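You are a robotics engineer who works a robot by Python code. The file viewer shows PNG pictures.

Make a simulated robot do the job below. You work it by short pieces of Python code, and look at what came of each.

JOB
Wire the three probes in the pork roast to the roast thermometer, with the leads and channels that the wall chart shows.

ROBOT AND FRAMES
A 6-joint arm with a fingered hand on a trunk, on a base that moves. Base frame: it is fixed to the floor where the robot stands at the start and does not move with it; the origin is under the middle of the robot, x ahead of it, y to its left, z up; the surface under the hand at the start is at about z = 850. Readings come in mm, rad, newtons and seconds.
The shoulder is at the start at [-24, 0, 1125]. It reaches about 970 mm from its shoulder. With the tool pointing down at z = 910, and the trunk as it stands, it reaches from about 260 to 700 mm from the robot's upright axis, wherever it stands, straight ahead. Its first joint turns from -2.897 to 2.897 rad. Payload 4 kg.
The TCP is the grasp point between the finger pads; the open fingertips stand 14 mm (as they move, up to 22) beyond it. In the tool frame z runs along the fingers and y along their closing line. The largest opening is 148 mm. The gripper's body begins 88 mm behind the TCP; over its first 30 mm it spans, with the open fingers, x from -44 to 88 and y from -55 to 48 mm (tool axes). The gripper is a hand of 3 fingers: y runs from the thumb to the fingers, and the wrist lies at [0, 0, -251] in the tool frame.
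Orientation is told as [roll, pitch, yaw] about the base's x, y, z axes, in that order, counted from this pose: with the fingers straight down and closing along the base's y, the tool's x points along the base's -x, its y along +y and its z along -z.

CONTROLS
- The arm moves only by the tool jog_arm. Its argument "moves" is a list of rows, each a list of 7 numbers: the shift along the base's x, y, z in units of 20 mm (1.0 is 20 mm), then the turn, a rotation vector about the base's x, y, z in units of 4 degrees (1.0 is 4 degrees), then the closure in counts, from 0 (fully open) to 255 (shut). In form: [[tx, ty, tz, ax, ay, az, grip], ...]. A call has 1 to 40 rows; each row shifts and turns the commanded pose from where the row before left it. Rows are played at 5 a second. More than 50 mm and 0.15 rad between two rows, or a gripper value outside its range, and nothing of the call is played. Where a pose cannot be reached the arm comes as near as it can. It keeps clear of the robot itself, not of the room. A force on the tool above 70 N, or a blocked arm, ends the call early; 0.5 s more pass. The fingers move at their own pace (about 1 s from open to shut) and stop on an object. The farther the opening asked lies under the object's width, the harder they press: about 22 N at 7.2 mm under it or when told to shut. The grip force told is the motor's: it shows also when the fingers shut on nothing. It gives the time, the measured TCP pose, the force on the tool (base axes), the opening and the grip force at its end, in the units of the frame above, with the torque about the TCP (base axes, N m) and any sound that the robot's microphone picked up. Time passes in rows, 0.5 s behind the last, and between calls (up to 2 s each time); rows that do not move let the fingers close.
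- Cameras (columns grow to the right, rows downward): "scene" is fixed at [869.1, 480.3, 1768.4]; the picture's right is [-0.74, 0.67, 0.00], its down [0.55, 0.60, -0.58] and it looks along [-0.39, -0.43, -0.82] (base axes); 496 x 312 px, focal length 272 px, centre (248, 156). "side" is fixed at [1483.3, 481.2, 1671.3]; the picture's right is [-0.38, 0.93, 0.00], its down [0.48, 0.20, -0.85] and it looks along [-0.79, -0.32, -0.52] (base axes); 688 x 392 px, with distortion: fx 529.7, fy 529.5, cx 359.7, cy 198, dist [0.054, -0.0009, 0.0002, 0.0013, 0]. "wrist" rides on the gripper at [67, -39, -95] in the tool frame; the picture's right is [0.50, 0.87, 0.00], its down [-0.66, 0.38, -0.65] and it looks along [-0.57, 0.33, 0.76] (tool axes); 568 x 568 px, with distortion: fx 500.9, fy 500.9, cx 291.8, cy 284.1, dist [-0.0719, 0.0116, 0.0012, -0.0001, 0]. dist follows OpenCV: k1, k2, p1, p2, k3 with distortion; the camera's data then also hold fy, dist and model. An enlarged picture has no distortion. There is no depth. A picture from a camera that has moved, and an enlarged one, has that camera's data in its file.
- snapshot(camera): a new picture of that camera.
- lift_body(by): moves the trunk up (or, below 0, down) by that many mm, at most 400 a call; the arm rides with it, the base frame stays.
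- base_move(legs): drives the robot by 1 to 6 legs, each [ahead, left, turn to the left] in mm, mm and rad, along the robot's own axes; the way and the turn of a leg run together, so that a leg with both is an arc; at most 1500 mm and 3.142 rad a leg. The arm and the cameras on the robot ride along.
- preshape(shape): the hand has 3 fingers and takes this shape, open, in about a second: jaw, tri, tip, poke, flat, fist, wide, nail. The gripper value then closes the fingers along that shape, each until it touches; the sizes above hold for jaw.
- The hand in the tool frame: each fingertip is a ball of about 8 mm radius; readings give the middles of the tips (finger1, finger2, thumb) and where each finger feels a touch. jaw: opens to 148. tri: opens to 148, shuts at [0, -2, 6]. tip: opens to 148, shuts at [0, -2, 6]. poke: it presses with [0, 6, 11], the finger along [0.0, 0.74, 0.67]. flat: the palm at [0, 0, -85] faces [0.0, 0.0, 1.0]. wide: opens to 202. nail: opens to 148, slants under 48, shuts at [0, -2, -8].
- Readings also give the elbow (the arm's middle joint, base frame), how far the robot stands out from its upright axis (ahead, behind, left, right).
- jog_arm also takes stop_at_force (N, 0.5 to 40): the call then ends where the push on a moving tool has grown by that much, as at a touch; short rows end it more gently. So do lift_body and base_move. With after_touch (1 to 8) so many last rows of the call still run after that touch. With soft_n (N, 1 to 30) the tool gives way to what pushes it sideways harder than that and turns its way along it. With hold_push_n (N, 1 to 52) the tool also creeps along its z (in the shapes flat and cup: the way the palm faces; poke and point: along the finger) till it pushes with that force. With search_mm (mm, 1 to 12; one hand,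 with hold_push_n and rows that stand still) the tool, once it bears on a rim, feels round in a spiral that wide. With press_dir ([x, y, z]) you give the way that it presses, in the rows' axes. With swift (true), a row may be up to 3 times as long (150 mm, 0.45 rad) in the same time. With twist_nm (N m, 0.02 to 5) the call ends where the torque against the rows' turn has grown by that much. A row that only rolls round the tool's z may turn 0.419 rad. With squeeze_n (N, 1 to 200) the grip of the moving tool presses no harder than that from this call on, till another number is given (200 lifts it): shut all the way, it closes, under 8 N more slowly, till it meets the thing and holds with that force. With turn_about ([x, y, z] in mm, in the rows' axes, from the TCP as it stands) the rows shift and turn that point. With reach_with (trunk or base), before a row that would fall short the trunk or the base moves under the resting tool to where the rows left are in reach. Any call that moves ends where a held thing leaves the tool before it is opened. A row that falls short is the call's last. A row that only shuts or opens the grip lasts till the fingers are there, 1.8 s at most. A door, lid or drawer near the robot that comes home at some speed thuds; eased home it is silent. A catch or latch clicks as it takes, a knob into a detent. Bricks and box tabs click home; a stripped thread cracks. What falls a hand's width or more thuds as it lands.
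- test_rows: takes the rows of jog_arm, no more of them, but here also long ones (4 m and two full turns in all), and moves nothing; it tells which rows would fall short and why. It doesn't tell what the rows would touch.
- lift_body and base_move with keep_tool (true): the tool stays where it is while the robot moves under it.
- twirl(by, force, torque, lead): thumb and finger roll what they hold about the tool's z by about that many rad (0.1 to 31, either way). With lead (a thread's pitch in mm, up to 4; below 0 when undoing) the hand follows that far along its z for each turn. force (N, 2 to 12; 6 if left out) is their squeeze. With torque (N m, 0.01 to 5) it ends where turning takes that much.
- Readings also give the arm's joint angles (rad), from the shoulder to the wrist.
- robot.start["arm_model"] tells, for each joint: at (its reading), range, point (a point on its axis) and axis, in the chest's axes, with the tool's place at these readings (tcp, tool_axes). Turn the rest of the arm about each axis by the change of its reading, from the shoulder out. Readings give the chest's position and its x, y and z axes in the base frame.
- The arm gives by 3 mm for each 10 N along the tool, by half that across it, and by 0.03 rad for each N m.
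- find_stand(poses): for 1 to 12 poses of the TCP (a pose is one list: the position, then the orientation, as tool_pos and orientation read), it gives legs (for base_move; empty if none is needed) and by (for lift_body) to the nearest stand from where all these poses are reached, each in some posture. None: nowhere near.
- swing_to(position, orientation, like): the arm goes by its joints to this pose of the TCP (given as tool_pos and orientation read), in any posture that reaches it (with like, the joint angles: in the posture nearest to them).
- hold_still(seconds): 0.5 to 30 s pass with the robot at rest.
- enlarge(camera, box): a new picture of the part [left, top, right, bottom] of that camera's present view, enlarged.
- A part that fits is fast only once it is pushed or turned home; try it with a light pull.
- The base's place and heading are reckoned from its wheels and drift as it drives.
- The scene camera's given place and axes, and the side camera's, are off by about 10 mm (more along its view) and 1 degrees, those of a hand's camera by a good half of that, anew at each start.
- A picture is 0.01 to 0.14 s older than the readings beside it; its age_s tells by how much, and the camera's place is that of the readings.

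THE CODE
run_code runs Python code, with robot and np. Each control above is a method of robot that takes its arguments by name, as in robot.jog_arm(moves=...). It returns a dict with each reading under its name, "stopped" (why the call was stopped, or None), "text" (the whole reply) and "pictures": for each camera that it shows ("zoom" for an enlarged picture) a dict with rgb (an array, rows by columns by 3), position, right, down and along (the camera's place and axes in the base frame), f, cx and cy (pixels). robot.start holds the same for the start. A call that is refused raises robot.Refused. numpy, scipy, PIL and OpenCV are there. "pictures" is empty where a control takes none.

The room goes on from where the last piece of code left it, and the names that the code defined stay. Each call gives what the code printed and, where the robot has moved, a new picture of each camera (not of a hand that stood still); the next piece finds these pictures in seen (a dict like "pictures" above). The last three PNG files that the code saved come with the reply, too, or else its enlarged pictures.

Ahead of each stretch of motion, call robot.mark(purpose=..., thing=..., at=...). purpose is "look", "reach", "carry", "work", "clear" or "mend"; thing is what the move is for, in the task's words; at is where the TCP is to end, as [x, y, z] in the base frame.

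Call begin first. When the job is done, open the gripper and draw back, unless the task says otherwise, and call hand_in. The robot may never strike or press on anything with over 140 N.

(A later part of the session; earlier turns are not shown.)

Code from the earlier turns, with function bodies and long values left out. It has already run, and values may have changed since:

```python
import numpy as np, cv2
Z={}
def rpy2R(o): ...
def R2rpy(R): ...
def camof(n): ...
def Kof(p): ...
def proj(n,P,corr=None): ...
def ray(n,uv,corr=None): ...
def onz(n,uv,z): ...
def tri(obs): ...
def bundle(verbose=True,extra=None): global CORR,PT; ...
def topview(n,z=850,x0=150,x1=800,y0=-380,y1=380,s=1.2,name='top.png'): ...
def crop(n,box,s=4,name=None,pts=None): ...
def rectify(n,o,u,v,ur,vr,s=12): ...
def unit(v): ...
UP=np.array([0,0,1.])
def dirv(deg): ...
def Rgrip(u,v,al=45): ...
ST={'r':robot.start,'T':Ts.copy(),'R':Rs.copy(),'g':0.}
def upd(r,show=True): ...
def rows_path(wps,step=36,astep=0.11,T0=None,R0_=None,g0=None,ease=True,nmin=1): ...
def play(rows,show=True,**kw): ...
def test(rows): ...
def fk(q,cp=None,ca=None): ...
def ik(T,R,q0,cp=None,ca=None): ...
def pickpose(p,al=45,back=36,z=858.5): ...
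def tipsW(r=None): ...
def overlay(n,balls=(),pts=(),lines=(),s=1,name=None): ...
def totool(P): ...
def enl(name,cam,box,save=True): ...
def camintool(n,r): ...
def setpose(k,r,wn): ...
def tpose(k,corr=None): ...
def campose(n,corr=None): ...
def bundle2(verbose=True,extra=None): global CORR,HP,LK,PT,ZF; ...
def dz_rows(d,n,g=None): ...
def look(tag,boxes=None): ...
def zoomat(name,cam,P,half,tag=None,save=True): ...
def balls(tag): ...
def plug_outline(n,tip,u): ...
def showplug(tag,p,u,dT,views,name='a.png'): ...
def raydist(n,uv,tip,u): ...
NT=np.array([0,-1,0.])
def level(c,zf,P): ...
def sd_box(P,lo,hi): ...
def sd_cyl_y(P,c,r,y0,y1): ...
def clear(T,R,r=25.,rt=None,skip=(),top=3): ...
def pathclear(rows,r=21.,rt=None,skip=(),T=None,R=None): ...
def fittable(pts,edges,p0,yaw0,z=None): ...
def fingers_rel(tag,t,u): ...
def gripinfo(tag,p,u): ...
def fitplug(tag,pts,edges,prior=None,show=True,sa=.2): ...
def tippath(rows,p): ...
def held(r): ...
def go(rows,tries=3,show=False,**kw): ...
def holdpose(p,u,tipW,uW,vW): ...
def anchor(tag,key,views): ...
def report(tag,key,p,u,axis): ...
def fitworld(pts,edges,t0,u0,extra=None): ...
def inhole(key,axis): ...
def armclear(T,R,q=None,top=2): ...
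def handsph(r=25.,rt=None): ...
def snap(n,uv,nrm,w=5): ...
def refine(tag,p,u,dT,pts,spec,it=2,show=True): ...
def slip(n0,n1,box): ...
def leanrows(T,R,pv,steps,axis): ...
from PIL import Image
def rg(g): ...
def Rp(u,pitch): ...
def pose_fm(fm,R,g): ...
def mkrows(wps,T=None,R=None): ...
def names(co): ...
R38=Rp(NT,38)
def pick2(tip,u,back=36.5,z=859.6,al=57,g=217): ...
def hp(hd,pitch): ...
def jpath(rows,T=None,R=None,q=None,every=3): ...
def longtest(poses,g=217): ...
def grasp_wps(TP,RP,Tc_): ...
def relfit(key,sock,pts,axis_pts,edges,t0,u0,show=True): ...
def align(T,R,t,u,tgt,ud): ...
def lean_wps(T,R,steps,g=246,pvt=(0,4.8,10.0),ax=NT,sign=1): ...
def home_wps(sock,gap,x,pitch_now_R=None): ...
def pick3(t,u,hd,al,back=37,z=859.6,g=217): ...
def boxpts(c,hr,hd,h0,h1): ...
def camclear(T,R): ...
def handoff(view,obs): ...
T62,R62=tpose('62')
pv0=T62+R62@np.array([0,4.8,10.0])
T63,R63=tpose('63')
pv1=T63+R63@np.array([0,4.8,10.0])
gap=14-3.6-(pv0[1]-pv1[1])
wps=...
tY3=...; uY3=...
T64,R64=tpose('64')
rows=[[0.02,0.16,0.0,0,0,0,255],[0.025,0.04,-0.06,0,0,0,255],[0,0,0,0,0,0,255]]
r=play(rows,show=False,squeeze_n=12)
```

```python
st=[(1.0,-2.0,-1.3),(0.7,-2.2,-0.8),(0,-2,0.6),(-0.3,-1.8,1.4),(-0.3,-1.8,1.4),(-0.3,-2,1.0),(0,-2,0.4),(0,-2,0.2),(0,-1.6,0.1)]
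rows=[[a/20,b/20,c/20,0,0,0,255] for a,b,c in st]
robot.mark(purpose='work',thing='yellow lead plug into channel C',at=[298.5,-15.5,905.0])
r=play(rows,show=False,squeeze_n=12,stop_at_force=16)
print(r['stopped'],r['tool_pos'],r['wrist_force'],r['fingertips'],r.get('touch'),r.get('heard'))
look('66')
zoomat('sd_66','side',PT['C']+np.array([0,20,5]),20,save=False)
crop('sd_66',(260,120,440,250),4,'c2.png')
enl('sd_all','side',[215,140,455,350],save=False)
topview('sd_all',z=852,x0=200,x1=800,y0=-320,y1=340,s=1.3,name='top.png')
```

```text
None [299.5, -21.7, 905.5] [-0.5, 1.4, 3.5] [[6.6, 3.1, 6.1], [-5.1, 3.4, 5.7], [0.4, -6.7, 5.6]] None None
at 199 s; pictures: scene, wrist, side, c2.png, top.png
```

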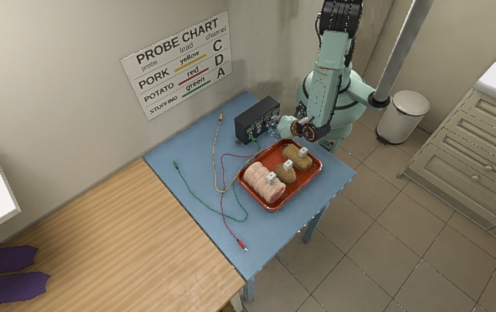

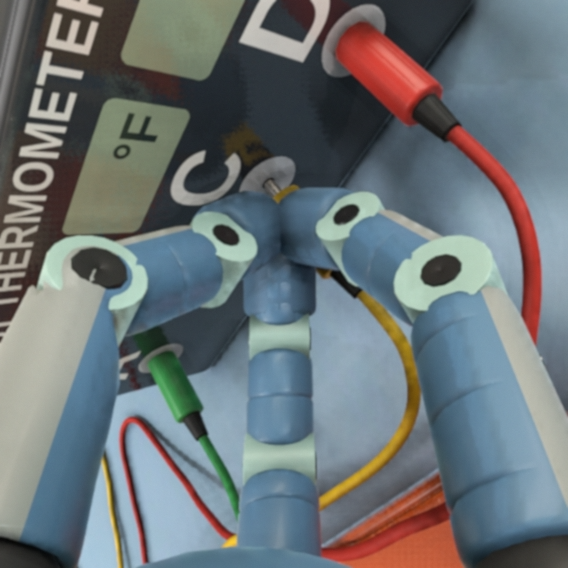

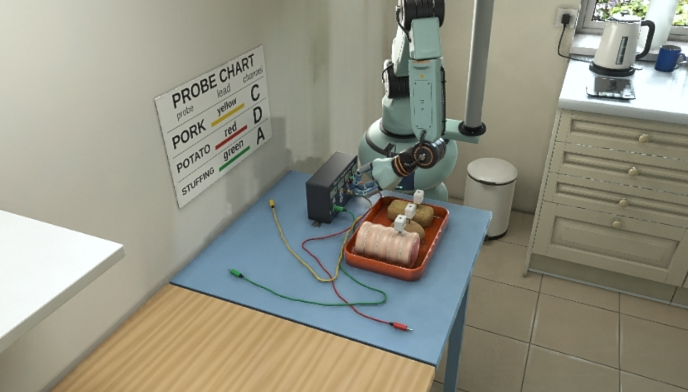

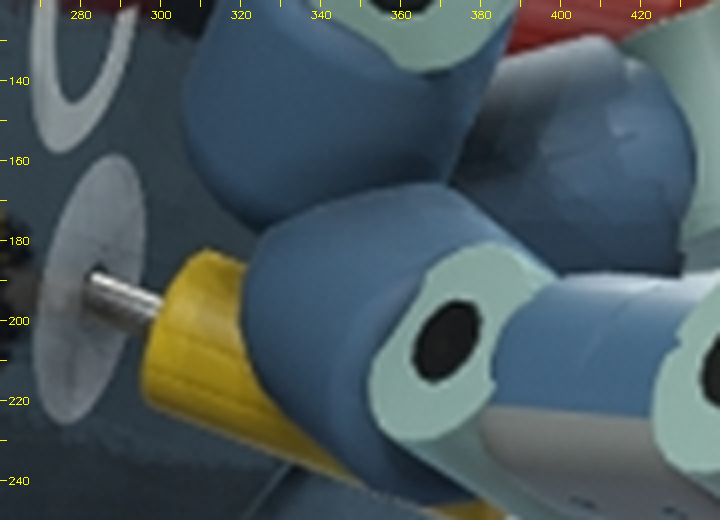

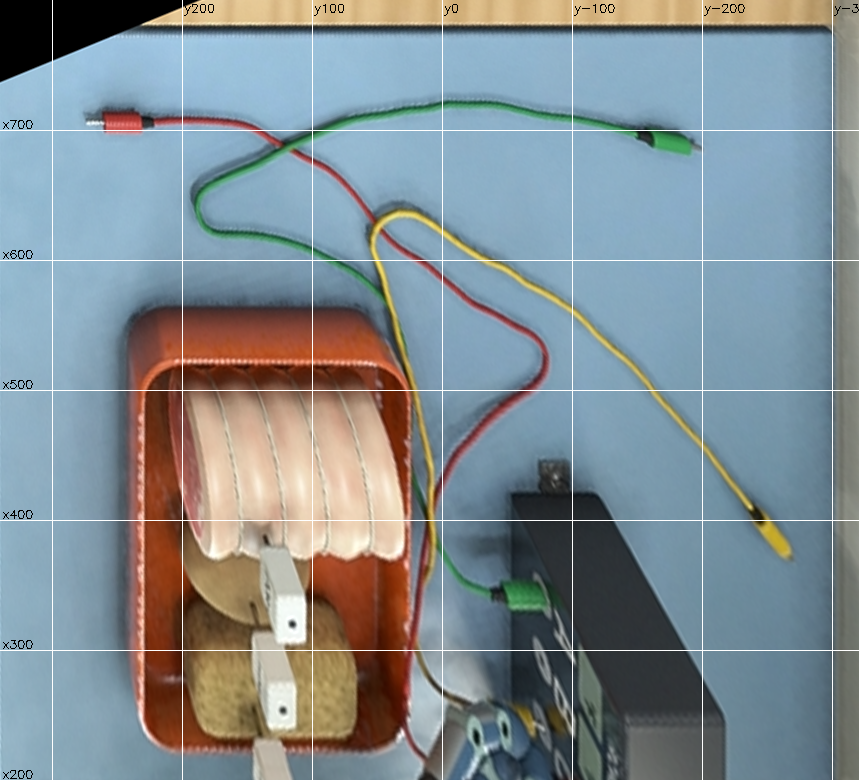

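```python
crop('w_66',(215,140,395,320),4,'c1.png')
T66,R66=tpose('66'); print(T66)
ST['T'],ST['R']=T66+np.array([0,-0.4,-0.7]),R66
x=299.2
wps=[(np.array([x,-20.5,908.0]),R38,240),(np.array([x,-12.0,908.0]),R38,228),(np.array([x,-6.5,903.5]),R38,222),(np.array([x,-6.5,899.5]),R38,228)]
for w in wps: print(clear(w[0],w[1],r=rg(w[2])))
robot.mark(purpose='mend',thing='yellow lead plug at channel C',at=[x,-7.5,898.0])
r=go(mkrows(wps))
look('67'); print(tpose('67')[0],balls('67'))
zoomat('sd_67','side',PT['C']+np.array([0,20,5]),20,save=False)
crop('w_67',(195,120,375,320),4,'c3.png')
crop('sd_67',(260,150,460,280),4,'c2.png')
```

```text
[299.54138828 -22.07647649 906.1111714 ]
[(11.1, 'therm', 'tdist'), (21.2, 'tray', 'f2mid'), (25.1, 'stuffing', 'palm')]
[(16.8, 'tray', 'f2mid'), (17.5, 'therm', 'tdist'), (24.9, 'stuffing', 'palm')]
[(9.9, 'tray', 'f2mid'), (20.4, 'stuffing', 'palm'), (21.9, 'therm', 'tdist')]
[(7.1, 'tray', 'f2mid'), (16.4, 'stuffing', 'palm'), (23.0, 'therm', 'tdist')]
t 200.0 pos [299.2, -5.7, 899.4] F [0.3, 0.9, -0.2] grip 0.0 15.5 [[13.1, 8.2, 6.2], [-14.0, 8.5, 6.5], [-0.3, -15.6, 6.0]] touch None 
[298.3222218   -6.84386055 899.18561334] [(array([285.21659164,  -6.70070851, 888.91371158]), 8), (array([312.31618044,  -6.80948974, 888.4773016 ]), 8), (array([298.59808624, -21.13796512, 907.8488964 ]), 8)]
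at 200 s; pictures: scene, wrist, side, c1.png, c3.png, c2.png
```

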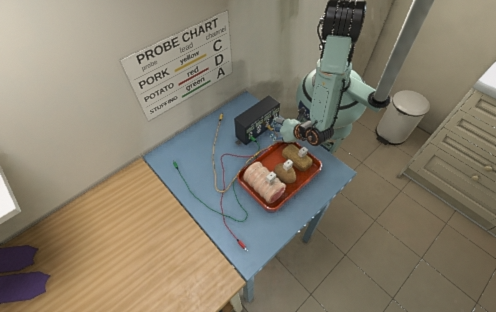

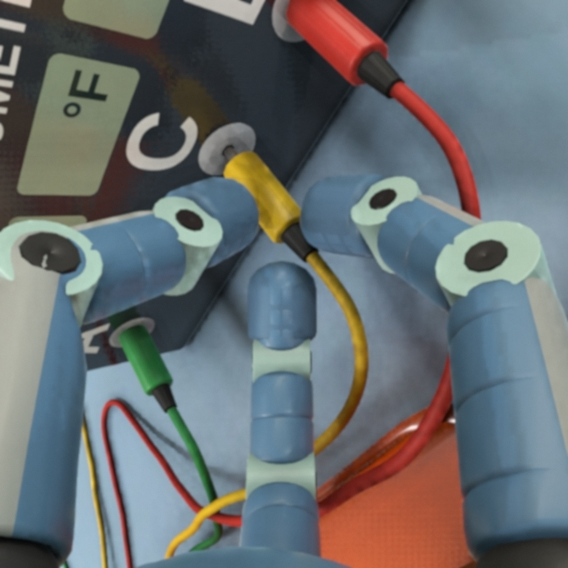

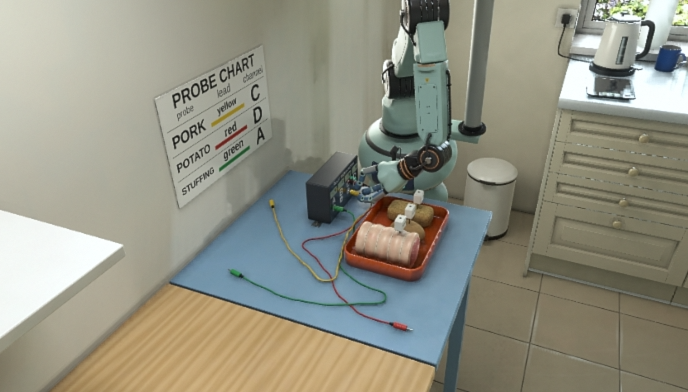

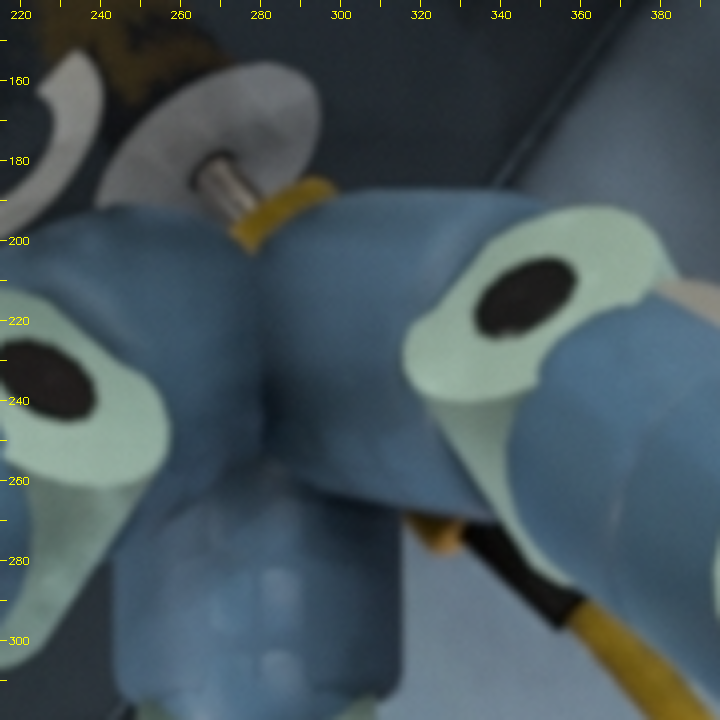

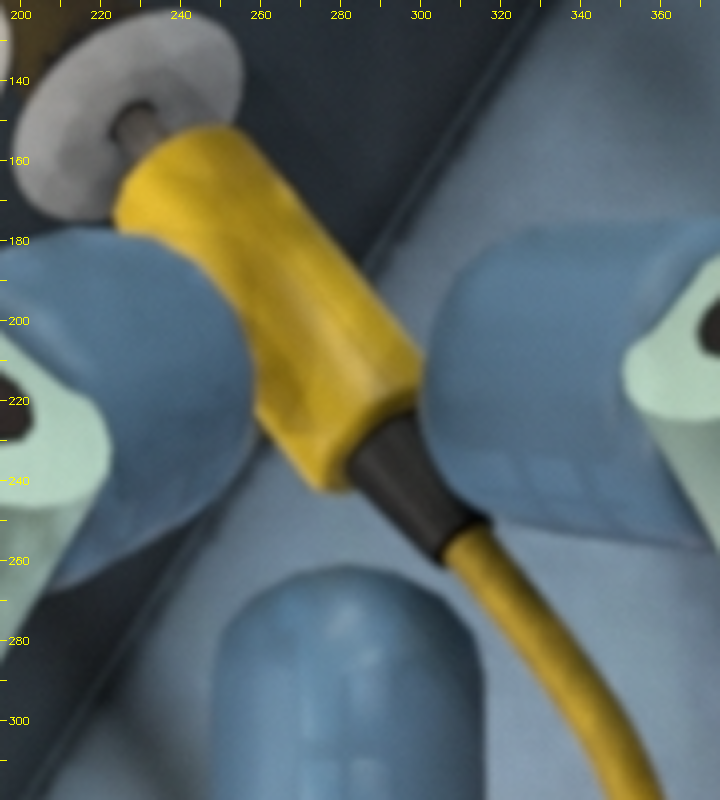

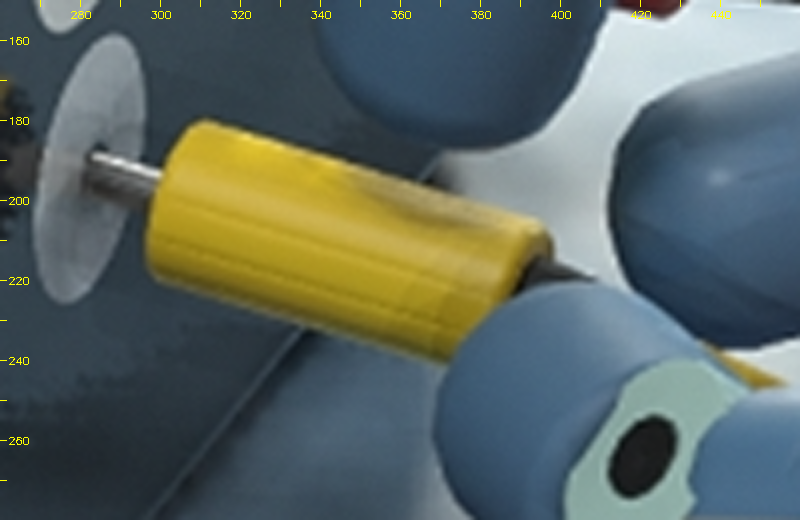

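```python
tY3,uY3=relfit('C',{'w_67':(228.5,151.5),'sd_67':(283.3,192.2)},
 [('sd_67',(304,200),14,0.4),('w_67',(311.5,255),52,0.7),('w_67',(290,229.5),42,0.5)],
 [('w_67',(232,156),1),('sd_67',(297,197),1),('sd_67',(286,193),1)],
 [('sd_67',(302,220.8),6),('sd_67',(370,240.3),6),('sd_67',(314,180.3),6),('sd_67',(390,202.8),6),('w_67',(256,155),6),('w_67',(298,206),6),('w_67',(260,224),6),('w_67',(272,240.5),6)],PT['C']+[0,-7,0],NT)
print('rear',tY3-uY3*42,'boot',tY3-uY3*45)
def wristoff(view,P,uv):
    o,d=ray(view,uv); d=unit(np.array(d)); v=P-o; return v-d*(v@d)
print(wristoff('w_67',PT['C'],(228.5,151.5)))
```

```text
off {'w_67': array([ 1.3, -0.2]), 'sd_67': array([0.8, 0.7])} 
tip-sock [-0.06 -7.16  0.36] u [-0.026 -0.997  0.071] yaw -91.5 pitch 4.0 res [-0.05 -0.03  0.1   0.13 -0.07  0.13  0.01  0.13 -0.07  0.   -0.01  0.19
  0.34  0.12  0.15  0.14  0.04  0.09  0.05  0.2 ]
rear [299.21439842 -16.82360437 887.3697955 ] boot [299.29374519 -13.83213907 887.15804223]
[ 0.22848511 -0.14786494  0.30453904]
at 200 s; pictures: none, as the robot has not moved
```

```python
T67,R67=tpose('67'); ST['T'],ST['R']=T67+np.array([0.3,0.1,0.3]),R67
wps=[(np.array([299.0,-7.2,900.5]),R38,240),(np.array([299.0,-7.7,900.7]),R38,255),(np.array([299.0,-7.7,900.7]),R38,255)]
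robot.mark(purpose='work',thing='yellow lead plug into channel C',at=[299.0,-7.7,900.7])
r=play(mkrows(wps),show=False,squeeze_n=9)
print(r['stopped'],r['tool_pos'],r['wrist_force'],r['fingertips'],r.get('touch'),r['gripper_width'],r['grip_force'])
look('68'); print(tpose('68')[0],balls('68'))
zoomat('sd_68','side',PT['C']+np.array([0,20,5]),20,save=False)
crop('w_68',(195,120,375,320),4,'c3.png')
crop('sd_68',(260,150,460,280),4,'c2.png')
```

```text
None [299.7, -6.1, 900.0] [0.7, 0.8, 0.2] [[7.0, 3.9, 5.9], [-7.9, 4.2, 6.5], [-0.4, -6.6, 5.6]] [[3.4, 3.7, 11.4], [-3.2, 3.1, 10.7], None] 0.1 9.2
[299.96460765  -6.93478863 899.89670017] [(array([292.94766748,  -9.10635714, 893.18351606]), 8), (array([307.84589431,  -9.42048592, 892.54777986]), 8), (array([300.34966439, -15.4276082 , 901.57113949]), 8)]
at 201 s; pictures: scene, wrist, side, c3.png, c2.png
```

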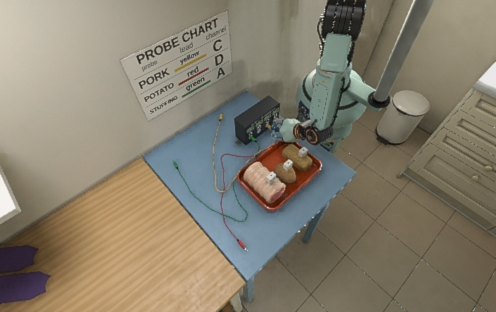

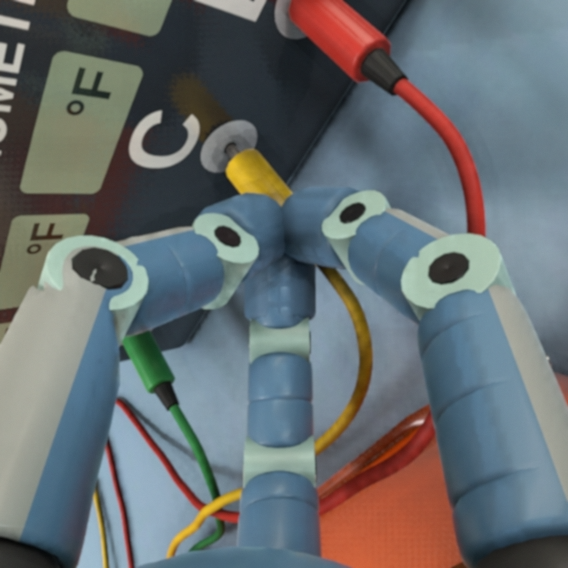

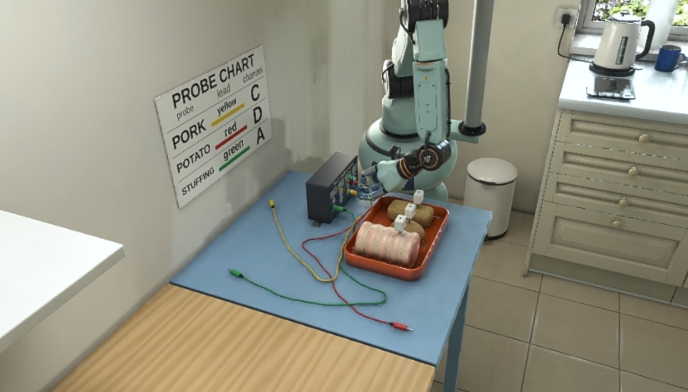

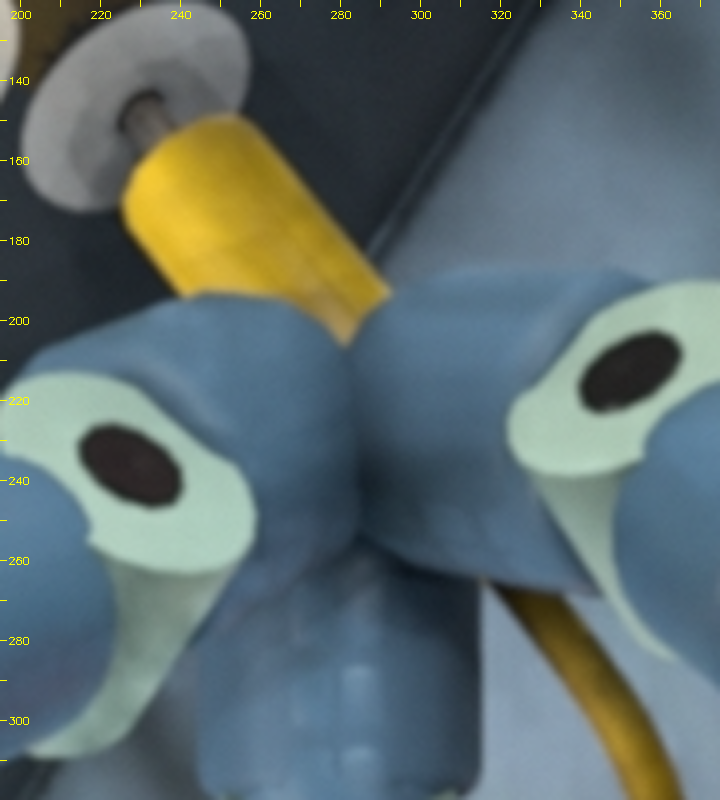

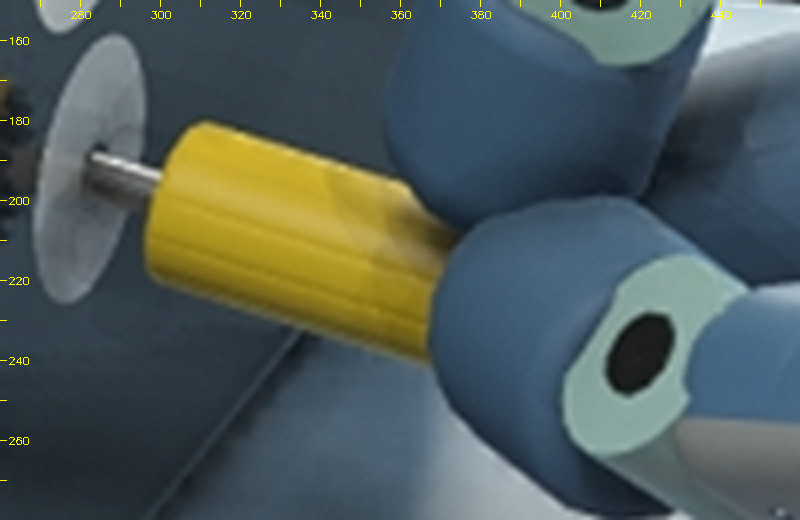

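```python
st=[(-0.4,-1.3,1.4),(-0.4,-2,1.0),(-0.2,-2,0.5),(0,-2,0.3),(0,-2,0.3),(0,-2,0.25),(0,-2,0.2),(0,-2,0.2)]
rows=[[a/20,b/20,c/20,0,0,0,255] for a,b,c in st]
robot.mark(purpose='work',thing='yellow lead plug into channel C',at=[298.5,-15.5,904.5])
r=play(rows,show=False,squeeze_n=12,stop_at_force=16)
print(r['stopped'],r['tool_pos'],r['wrist_force'],r['fingertips'],r.get('touch'),r.get('heard'))
look('69')
zoomat('sd_69','side',PT['C']+np.array([0,20,5]),20,save=False)
crop('sd_69',(260,120,440,250),4,'c2.png')
```

```text
STOPPED stopped in row 8: the force on the tool changed by as much as was asked; the commanded pose now lies on the row's line, as far along as the tool got
stopped in row 8: the force on the tool changed by as much as was asked; the commanded pose now lies on the row's line, as far along as the tool got [298.8, -14.8, 904.8] [-0.6, 5.1, -0.4] [[7.7, 5.3, 7.0], [-7.3, 3.3, 6.7], [-0.2, -5.7, 5.3]] None snap
at 204 s; pictures: scene, wrist, side, c2.png
```

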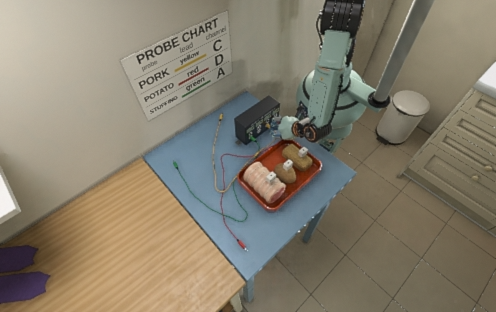

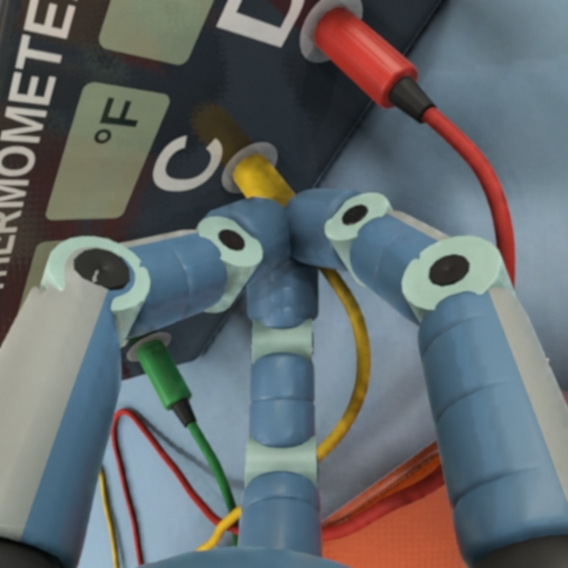

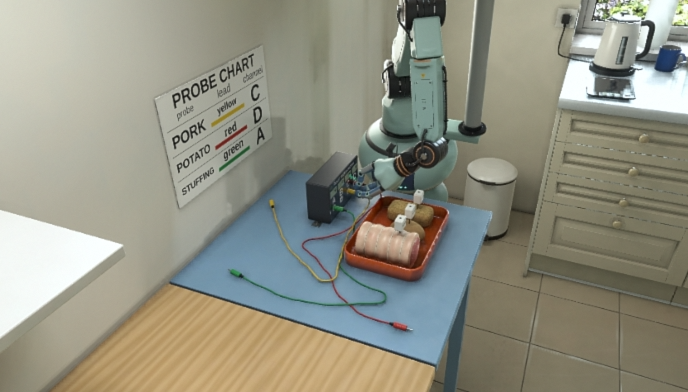

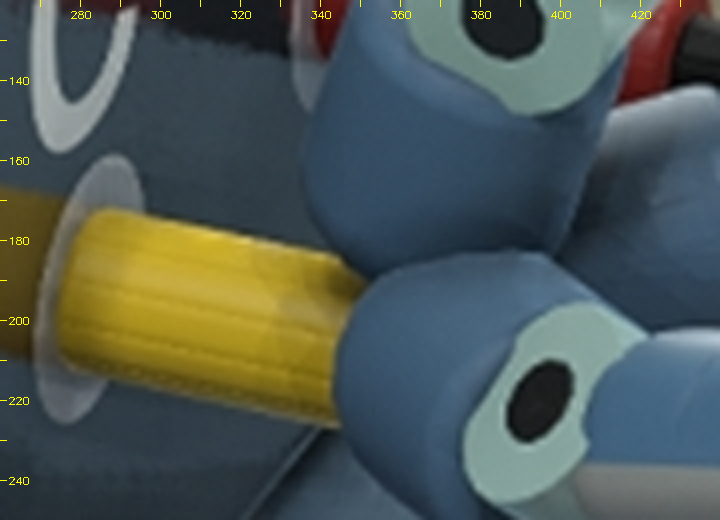

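```python
zoomat('sd_G2','side',np.array([694,-172,856.5]),22); zoomat('s_G2','scene',np.array([694,-172,856.5]),20)
for n in ['sd_G2','s_G2']: print(n,proj(n,PT['G2t']).round(1),proj(n,PT['G2j']).round(1))
ST['T'],ST['R']=tpose('69')
uG=unit((PT['G2t']-PT['G2j'])*[1,1,0]); hG=np.degrees(np.arctan2(uG[1],uG[0])); print(hG)
for hd,al in [(hG,57),(hG+5,60),(hG+10,60),(hG+15,60)]:
    T_,R_=pick3(PT['G2t'],uG,hd,al)
    print(round(hd),al,ik(T_,R_,np.array([0,1,0,0.8,-0.6,1.2,-0.8])))
    rows=mkrows([(np.array([450,0,1000.]),hp(-95,55),217),(T_+[-30,10,60],R_,217),(T_-[0,0,3],R_,217)])
    print(robot.test_rows(moves=rows)['text'].split('\n')[0])
    print(robot.find_stand(poses=[[*map(float,T_),*map(float,R2rpy(R_))]])['text'].replace('\n',' '))
```

```text
sd_G2 [279.1 154.9] [411.2 227.5]
s_G2 [229.2 116.6] [263.8 189.3]
-103.32379928902107
-103 57 (array([ 0.04508392,  1.39718912,  0.        ,  0.21063899, -0.56311629,
        1.45474963, -1.32253564]), np.float64(18.980734523282308))
would fall short: row 3 (row 3: the arm is stretched; short by 62.0 mm and 0.0 rad; no clear posture reaches the last pose from here; it does with the base 100.0 mm ahead and 0.0 to the left; it does with the tool turned by [0.297, -0.384, 0.209] rad about the base axes; with reach_with the robot looks for a place from which the rows are in reach)
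legs: [[525.0, 525.0, 0.0]] by: -100.0
-98 60 (array([ 0.05902797,  1.39001963,  0.        ,  0.21064006, -0.51825353,
        1.42986224, -1.4156917 ]), np.float64(10.975407227233559))
would fall short: row 3 (row 3: the arm is stretched; short by 33.0 mm and 0.0 rad; no clear posture reaches the last pose from here; it does with the base 100.0 mm ahead and 0.0 to the left; it does with the tool turned by [0.314, -0.367, 0.192] rad about the base axes; with reach_with the robot looks for a place from which the rows are in reach)
legs: [[525.0, 525.0, 0.0]] by: -100.0
-93 60 (array([ 0.05839224,  1.39074393,  0.        ,  0.210654  , -0.52213575,
        1.41165081, -1.48986811]), np.float64(4.45688976092462))
would fall short: row 3 (row 3: the arm is stretched; short by 10.0 mm and 0.0 rad; no clear posture reaches the last pose from here; it does with the base 100.0 mm ahead and 0.0 to the left; it does with the tool turned by [-0.017, -0.227, 0.14] rad about the base axes; with reach_with the robot looks for a place from which the rows are in reach)
legs: [[525.0, 525.0, 0.0]] by: -100.0
-88 60 (array([ 0.05885898,  1.29925381,  0.        ,  0.40223199, -0.53479701,
        1.29877933, -1.51385595]), np.float64(1.7092961326811436e-12))
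every row is in reach
legs: [[525.0, 525.0, 0.0]] by: -100.0
at 204 s; pictures: scene, wrist, side, sd_G2.png, s_G2.png
```

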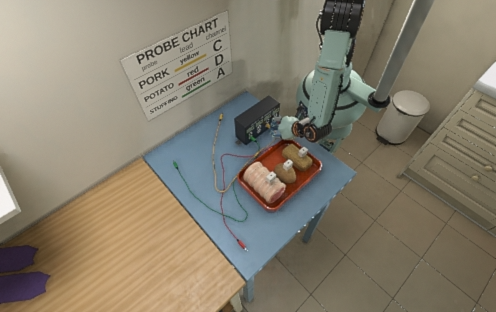

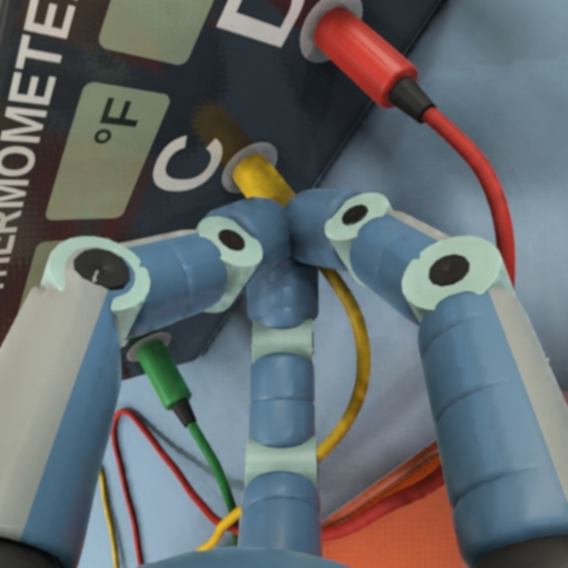

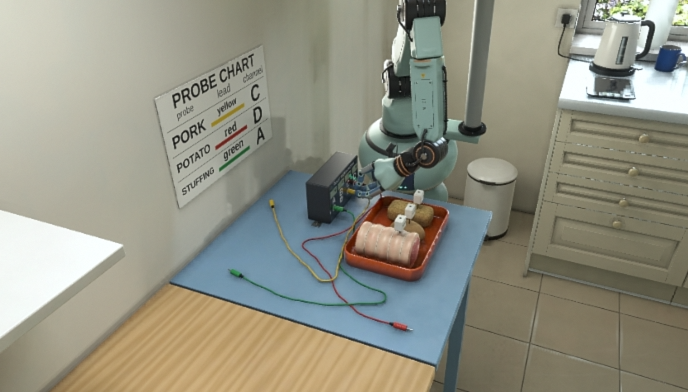

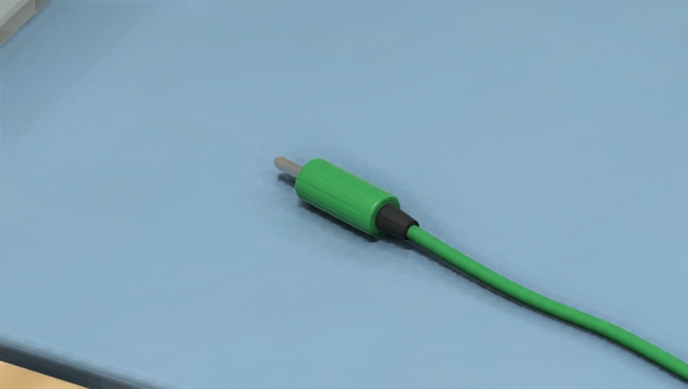

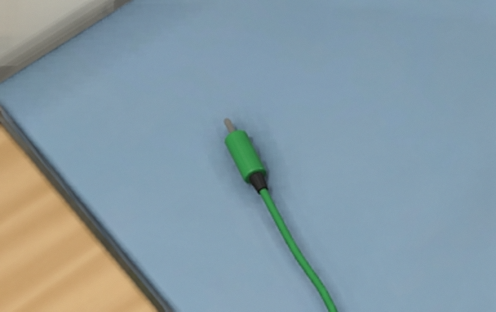

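```python
for k in ['stuff','potato','pork']:
    zoomat('sd_p'+k,'side',PT[k]+[0,0,-18],16,save=False); zoomat('s_p'+k,'scene',PT[k]+[0,0,-18],14,save=False)
ims=[]
import cv2
for pre in ['sd_p','s_p']:
    row=[]
    for k in ['stuff','potato','pork']:
        n=pre+k; im=Z[n]['rgb'].copy()
        a=proj(n,PT[k]+[0,0,25]); b=proj(n,PT[k]+[0,0,-60]); c=proj(n,PT[k])
        for s in np.linspace(0,1,18):
            p=a+(b-a)*s; cv2.circle(im,(int(round(p[0])),int(round(p[1]))),1,(255,0,255),-1)
        cv2.circle(im,(int(round(c[0])),int(round(c[1]))),1,(0,255,0),-1)
        h,w=im.shape[:2]; im=im[:,w//2-h//3:w//2+h//3]; row.append(cv2.resize(im,(400,600),interpolation=cv2.INTER_CUBIC))
    Image.fromarray(np.hstack(row)).save(pre+'.png')
```

```text
at 204 s; pictures: sd_p.png, s_p.png
```

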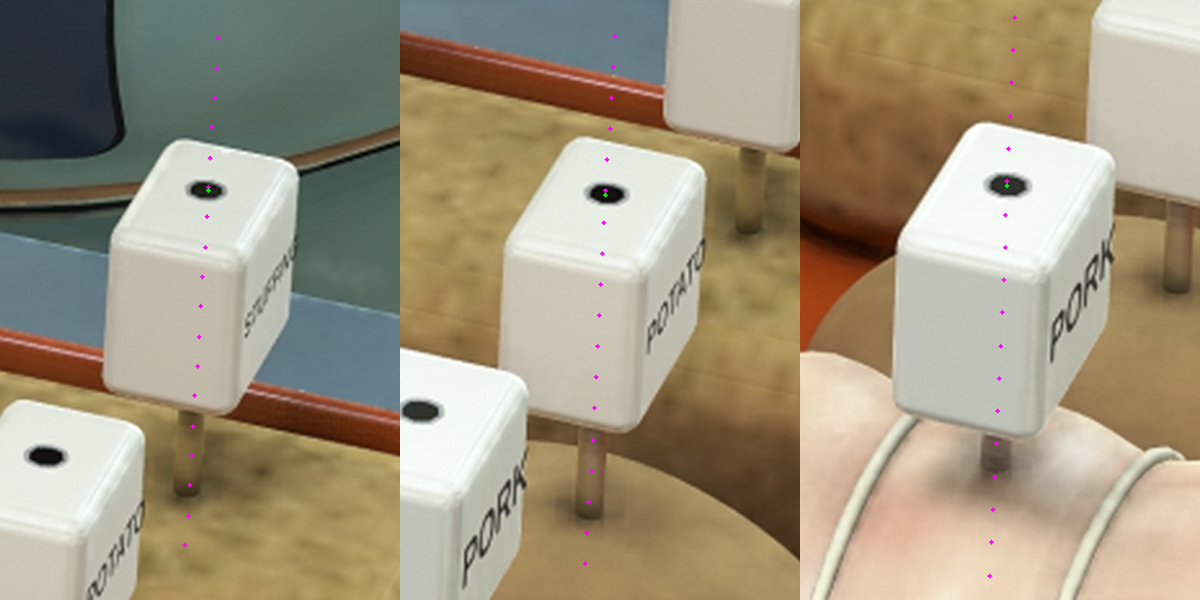

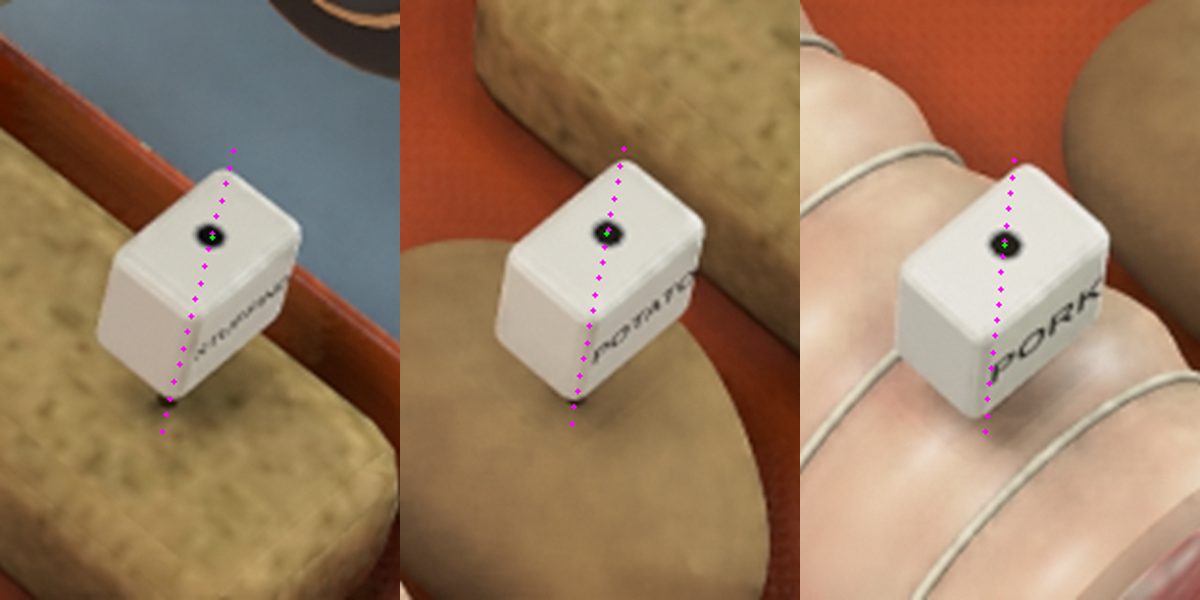

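```python
tG=tri([('sd_G2',(274,159)),('s_G2',(227,119))]); jG=tri([('sd_G2',(412,231.5)),('s_G2',(262,190))]); print(tG,jG,np.linalg.norm(tG-jG))
tG[2]=jG[2]=ZF
uG=unit(tG-jG); hG=np.degrees(np.arctan2(uG[1],uG[0])); print(hG)
def pick4(t,u,hd,al,roll,back=37,g=217,dz=3.1):
    f=dirv(hd); right=np.cross(f,UP)
    v=UP*np.cos(np.radians(roll))+right*np.sin(np.radians(roll))
    R=Rgrip(f,v,al); fm=np.array([t[0],t[1],ZF])-u*back+v*dz
    return pose_fm(fm,R,g),R,v
for sk,roll in [(0,7),(4,7),(4,9),(6,6)]:
    T_,R_,v_=pick4(tG,uG,hG+sk,57,roll)
    q,e=ik(T_-[0,0,3],R_,np.array([0,1,0,0.8,-0.6,1.2,-0.8])); print(sk,roll,q.round(2),round(e,1))
    rows=mkrows([(np.array([450,0,1000.]),hp(-95,55),217),(T_+[-20,10,40],R_,217),(T_+[0,0,18],R_,217),(T_-[0,0,3],R_,217)])
    print(robot.test_rows(moves=rows)['text'].split('\n')[0])
DOWN=-UP
pT=np.array([0,-24.3,27.8])
for hv in [-120,-103,-90,-75]:
    R_=Rgrip(DOWN,dirv(hv),58); T_=PT['stuff']+[0,0,10]-R_@pT
    q,e=ik(T_,R_,np.array([0,0.4,0,2,0.9,1.2,-2.5])); print(hv,T_.round(0),q.round(2),round(e,1),clear(T_-[0,0,19],R_,r=12,rt=7.5),armclear(T_-[0,0,19],R_,q))
```

```text
[ 689.43233146 -197.46074718  856.16098105] [ 700.68068992 -146.56001551  856.44117804] 52.12953637148616
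-102.46130300156064
0 7 [ 0.04  1.41  0.    0.21 -0.59  1.41 -1.26] 1.9
every row is in reach
4 7 [ 0.04  1.28  0.    0.48 -0.61  1.26 -1.23] 0.0
every row is in reach
4 9 [ 0.04  1.22  0.    0.6  -0.64  1.18 -1.17] 0.0
every row is in reach
6 6 [ 0.04  1.27  0.    0.49 -0.61  1.25 -1.27] 0.0
every row is in reach
-120 [319. 155. 995.] [ 0.15  0.23  0.    2.57  1.69  0.97 -2.83] 24.6 [(8.8, 'probe_stuff', 'tdist'), (47.2, 'stuffing', 'tmid'), (57.3, 'probe_potato', 'f2dist')] ([(85.0, 'therm'), (120.1, 'stuffing')], np.float64(24.5))
-103 [322. 154. 995.] [ 0.18  0.28  0.    2.49  1.47  1.04 -2.86] 0.0 [(8.8, 'probe_stuff', 'tdist'), (47.2, 'stuffing', 'tmid'), (51.8, 'probe_potato', 'f2dist')] ([(75.1, 'therm'), (120.3, 'stuffing')], np.float64(0.0))
-90 [324. 154. 995.] [ 0.17  0.34  0.    2.33  1.23  1.12 -2.78] 0.0 [(8.8, 'probe_stuff', 'tdist'), (47.2, 'stuffing', 'tmid'), (48.4, 'probe_potato', 'f2dist')] ([(73.0, 'therm'), (121.5, 'stuffing')], np.float64(0.0))
-75 [327. 154. 995.] [ 0.13  0.42  0.    2.15  1.    1.24 -2.72] 0.0 [(8.8, 'probe_stuff', 'tdist'), (46.6, 'probe_potato', 'f2dist'), (47.2, 'stuffing', 'tmid')] ([(75.8, 'therm'), (119.9, 'stuffing')], np.float64(0.0))
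at 204 s; pictures: scene, wrist, side
```

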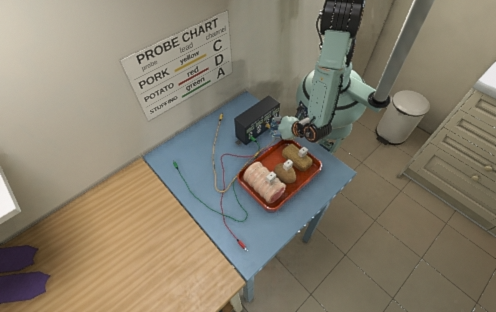

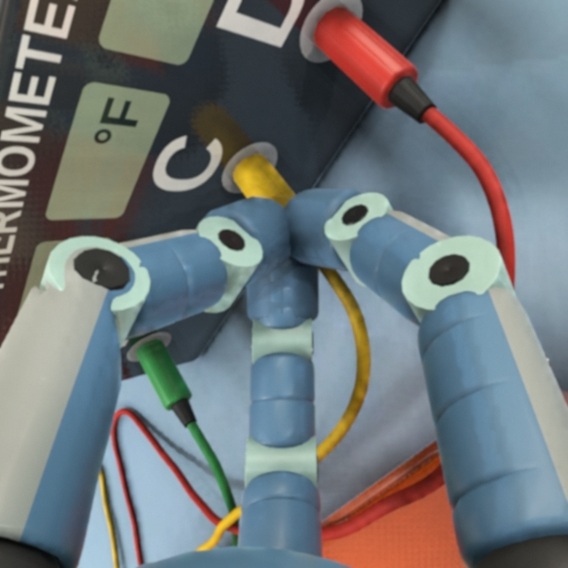

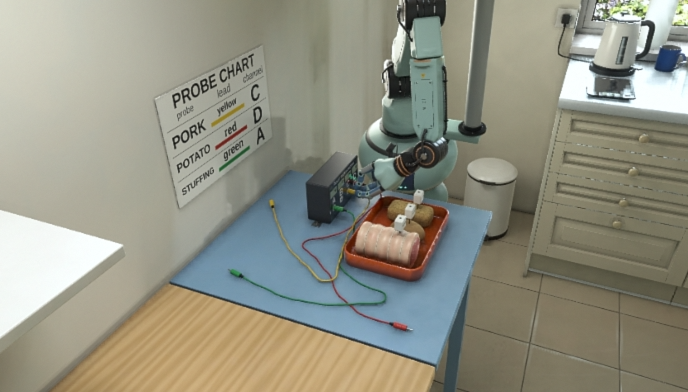

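```python
TG,RG,vG=pick4(tG,uG,hG+5,57,7,back=37.3)
T69,R69=tpose('69'); ST['T'],ST['R']=T69+np.array([0,-1.6,0]),R69
wpsA=[(ST['T']+[0,4,1],R69,236),(np.array([300,-6,914.]),hp(-90,39),226),(np.array([325,2,960.]),hp(-90,46),220),(np.array([430,-10,1000.]),hp(-90,54),217),(np.array([580,-95,975.]),hp(-92,58),217),(TG+[-25,8,52],RG,217),(TG+[0,0,18],RG,217)]
rowsA=rows_path(wpsA,step=30)
print(len(rowsA)); o=jpath(rowsA,every=3); print(np.round(rowsA[:3],2))
print(robot.test_rows(moves=rowsA+[[0,0,-1.05,0,0,0,217]])['text'].split('\n')[0])
# carry
def Rv(hv,tilt,al=58):
    f=dirv(hv); c,s=np.cos(np.radians(tilt)),np.sin(np.radians(tilt))
    return Rgrip(f*c-UP*s,UP*c+f*s,al)
RS=Rv(-85,90); TS=PT['stuff']+[0,0,10]-RS@pT
wpsB=[(TG+[0,0,12],RG,246),(TG+[-25,12,55],Rv(-94,6),246),(np.array([585,-75,985.]),Rv(-90,30),246),(np.array([470,15,1030.]),Rv(-86,58),246),(np.array([365,85,1035.]),Rv(-85,82),246),(TS+[3,-12,20],RS,246),(TS,RS,246)]
rowsB=rows_path(wpsB,step=20,astep=0.07,T0=TG-[0,0,2.8],R0_=RG,g0=246)
print(len(rowsB)); o2=jpath(rowsB,T=TG-[0,0,2.8],R=RG,q=o[-1][2],every=3)
lt=mkrows([(w[0],w[1],217) for w in wpsA[2:]+wpsB])
print(robot.test_rows(moves=lt)['text'].split('\n')[0])
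```

```text
20
0 [300.  -8. 909.] [-0.51  0.55  2.25 -0.97  1.06 -0.18] 0.0 [(15.9, 'tray', 'f2mid'), (18.9, 'therm', 'tdist')] ([(31.3, 'probe_stuff')], np.float64(0.0))
3 [339.   2. 970.] [-0.44  0.35  2.17 -0.84  1.07 -0.48] 0.0 [(28.4, 'therm', 'tdist'), (70.0, 'tray', 'f1dist')] ([(100.7, 'probe_stuff')], np.float64(0.0))
6 [ 423.   -9. 1000.] [-0.31  0.37  1.92 -0.74  1.08 -0.78] 0.0 [(36.1, 'therm', 'tdist'), (74.3, 'pork', 'f2mid')] ([(132.5, 'probe_pork')], np.float64(0.0))
9 [500. -41. 994.] [-0.19  0.51  1.66 -0.7   1.1  -0.96] 0.0 [(53.8, 'therm', 'f1dist'), (86.3, 'pork', 'f2mid')] ([(136.7, 'pork')], np.float64(0.0))
12 [573. -90. 977.] [-0.07  0.68  1.36 -0.64  1.12 -1.14] 0.0 [(106.0, 'therm', 'f1mid'), (113.0, 'pork', 'f1mid')] ([(147.6, 'pork')], np.float64(0.0))
15 [ 640. -139.  946.] [ 0.01  0.89  1.04 -0.64  1.14 -1.17] 0.0 [(128.2, 'wall', 'tmid'), (144.3, 'therm', 'cam')] ([(170.6, 'pork')], np.float64(0.0))
18 [ 690. -164.  897.] [ 0.04  1.17  0.63 -0.62  1.23 -1.22] 0.0 [(104.0, 'wall', 'tmid'), (167.5, 'tray', 'palm')] ([(158.9, 'therm')], np.float64(0.0))
19 [ 695. -165.  888.] [ 0.04  1.22  0.54 -0.61  1.25 -1.24] 0.0 [(102.8, 'wall', 'tmid'), (167.1, 'tray', 'palm')] ([(141.2, 'therm')], np.float64(0.0))
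[[ 1.000e-02  4.100e-01  2.600e-01  3.000e-02  0.000e+00  3.000e-02
   2.305e+02]
 [ 2.000e-01  3.000e-01  9.200e-01  5.300e-01  0.000e+00  2.000e-02
   2.243e+02]
 [ 7.900e-01  2.000e-01  1.310e+00  9.500e-01  0.000e+00 -0.000e+00
   2.210e+02]]
every row is in reach
31
0 [ 695. -165.  874.] [ 0.04  1.24  0.53 -0.62  1.24 -1.24] 0.0 [(102.8, 'wall', 'tmid'), (160.9, 'tray', 'palm')] ([(131.4, 'therm')], np.float64(0.0))
3 [ 675. -156.  920.] [ 0.06  1.1   0.65 -0.49  1.29 -1.4 ] 0.0 [(105.0, 'wall', 'tmid'), (168.9, 'tray', 'f1mid')] ([(170.3, 'wall')], np.float64(0.0))
6 [ 640. -128.  952.] [ 0.09  0.88  0.95 -0.3   1.18 -1.5 ] 0.0 [(122.2, 'wall', 'tmid'), (156.6, 'therm', 'cam')] ([(172.6, 'wall')], np.float64(0.0))
9 [599. -88. 977.] [ 0.11  0.7   1.2  -0.1   1.1  -1.62] 0.0 [(135.1, 'therm', 'f1mid'), (135.3, 'pork', 'f1mid')] ([(184.4, 'wall')], np.float64(0.0))
12 [558. -52. 999.] [ 0.13  0.57  1.39  0.12  1.07 -1.78] 0.0 [(106.3, 'therm', 'f1dist'), (110.2, 'pork', 'f1dist')] ([(170.7, 'wall')], np.float64(0.0))
15 [ 513.  -17. 1020.] [ 0.17  0.46  1.56  0.33  1.08 -1.95] 0.0 [(90.9, 'therm', 'f1dist'), (94.4, 'pork', 'f1dist')] ([(155.4, 'wall')], np.float64(0.0))
18 [ 467.   17. 1030.] [ 0.2   0.37  1.73  0.53  1.11 -2.13] 0.0 [(75.3, 'therm', 'tdist'), (87.6, 'pork', 'f2dist')] ([(144.2, 'wall')], np.float64(0.0))
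21 [ 416.   48. 1034.] [ 0.24  0.31  1.91  0.73  1.15 -2.32] 0.0 [(62.8, 'therm', 'tmid'), (100.6, 'pork', 'tdist')] ([(135.8, 'wall')], np.float64(0.0))
24 [ 368.   82. 1035.] [ 0.27  0.29  2.08  0.9   1.22 -2.51] 0.0 [(76.8, 'therm', 'tmid'), (95.4, 'probe_potato', 'f2dist')] ([(124.6, 'therm')], np.float64(0.0))
27 [ 333.  130. 1022.] [ 0.21  0.3   2.23  1.05  1.2  -2.65] 0.0 [(53.9, 'probe_stuff', 'tdist'), (76.7, 'probe_potato', 'tdist')] ([(107.7, 'therm')], np.float64(0.0))
30 [325. 154. 995.] [ 0.16  0.37  2.27  1.14  1.16 -2.75] 0.0 [(18.9, 'probe_stuff', 'tdist'), (58.1, 'stuffing', 'tmid')] ([(90.1, 'therm')], np.float64(0.0))
every row is in reach
at 204 s; pictures: scene, wrist, side
```

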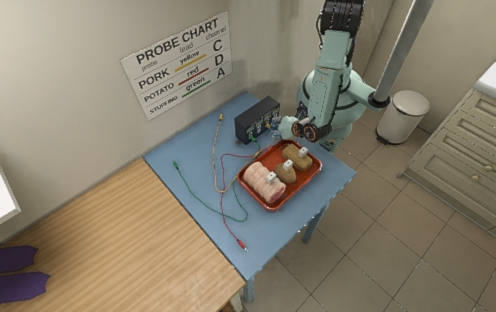

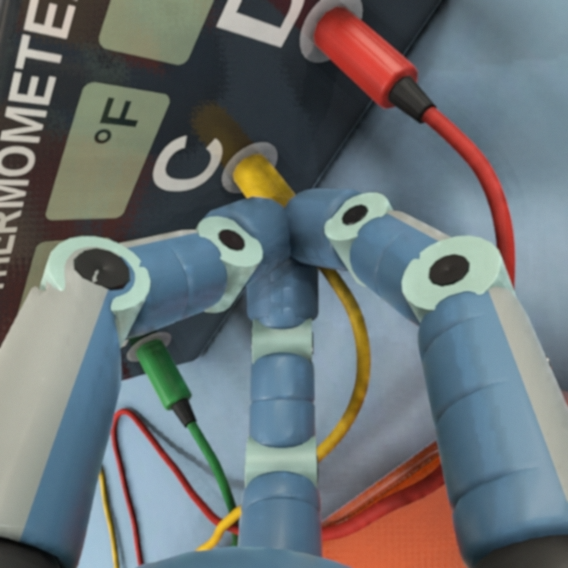

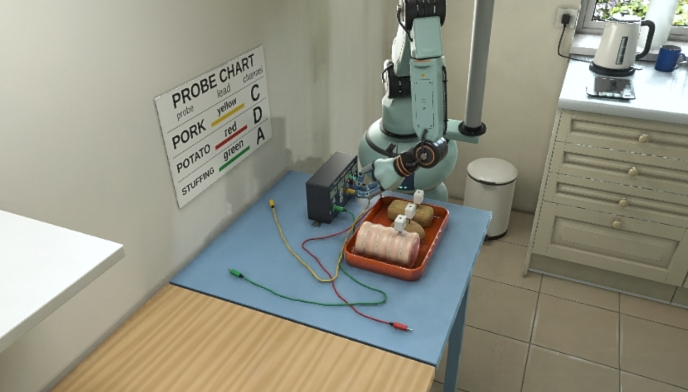

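```python
ST['T']=ST['T']+np.array([0,2.0,0]); ST['g']=236
wpsA[0]=(ST['T']+[0,4,2],R69,230)
rowsA=[[0,0.1,0,0,0,0,236]]+rows_path(wpsA,step=30)
robot.mark(purpose='reach',thing='green lead plug',at=[float(x) for x in TG+[0,0,18]])
r=go(rowsA)
look('70'); print(tpose('70')[0],TG+[0,0,18],r['joint angles'],r['chest position'])
print(proj('w_70',tG),proj('w_70',jG))
crop('w_70',(230,130,410,300),4,'c1.png')
T70,R70=tpose('70')
zoomat('sd_70','side',T70+[0,0,-10],20,save=False); overlay('sd_70',balls=balls('70'),pts=[tG,jG],name='o1.png')
```

```text
t 208.4 pos [693.6, -166.4, 887.4] F [-0.7, 0.0, 0.1] grip 0.1 20.7 [[15.7, 9.0, 5.9], [-15.8, 9.1, 5.7], [0.3, -18.3, 6.3]] touch None 
[ 693.0437689  -166.96066465  887.44428914] [ 695.26279226 -165.48863006  887.69707483] [0.035, 1.204, 0.0, 0.579, -0.63, 1.239, -1.225] [-55.3, 1.0, 1129.5]
[264.79773214 157.26643882] [377.30475338 274.25149441]
at 208 s; pictures: scene, wrist, side, c1.png, o1.png
```

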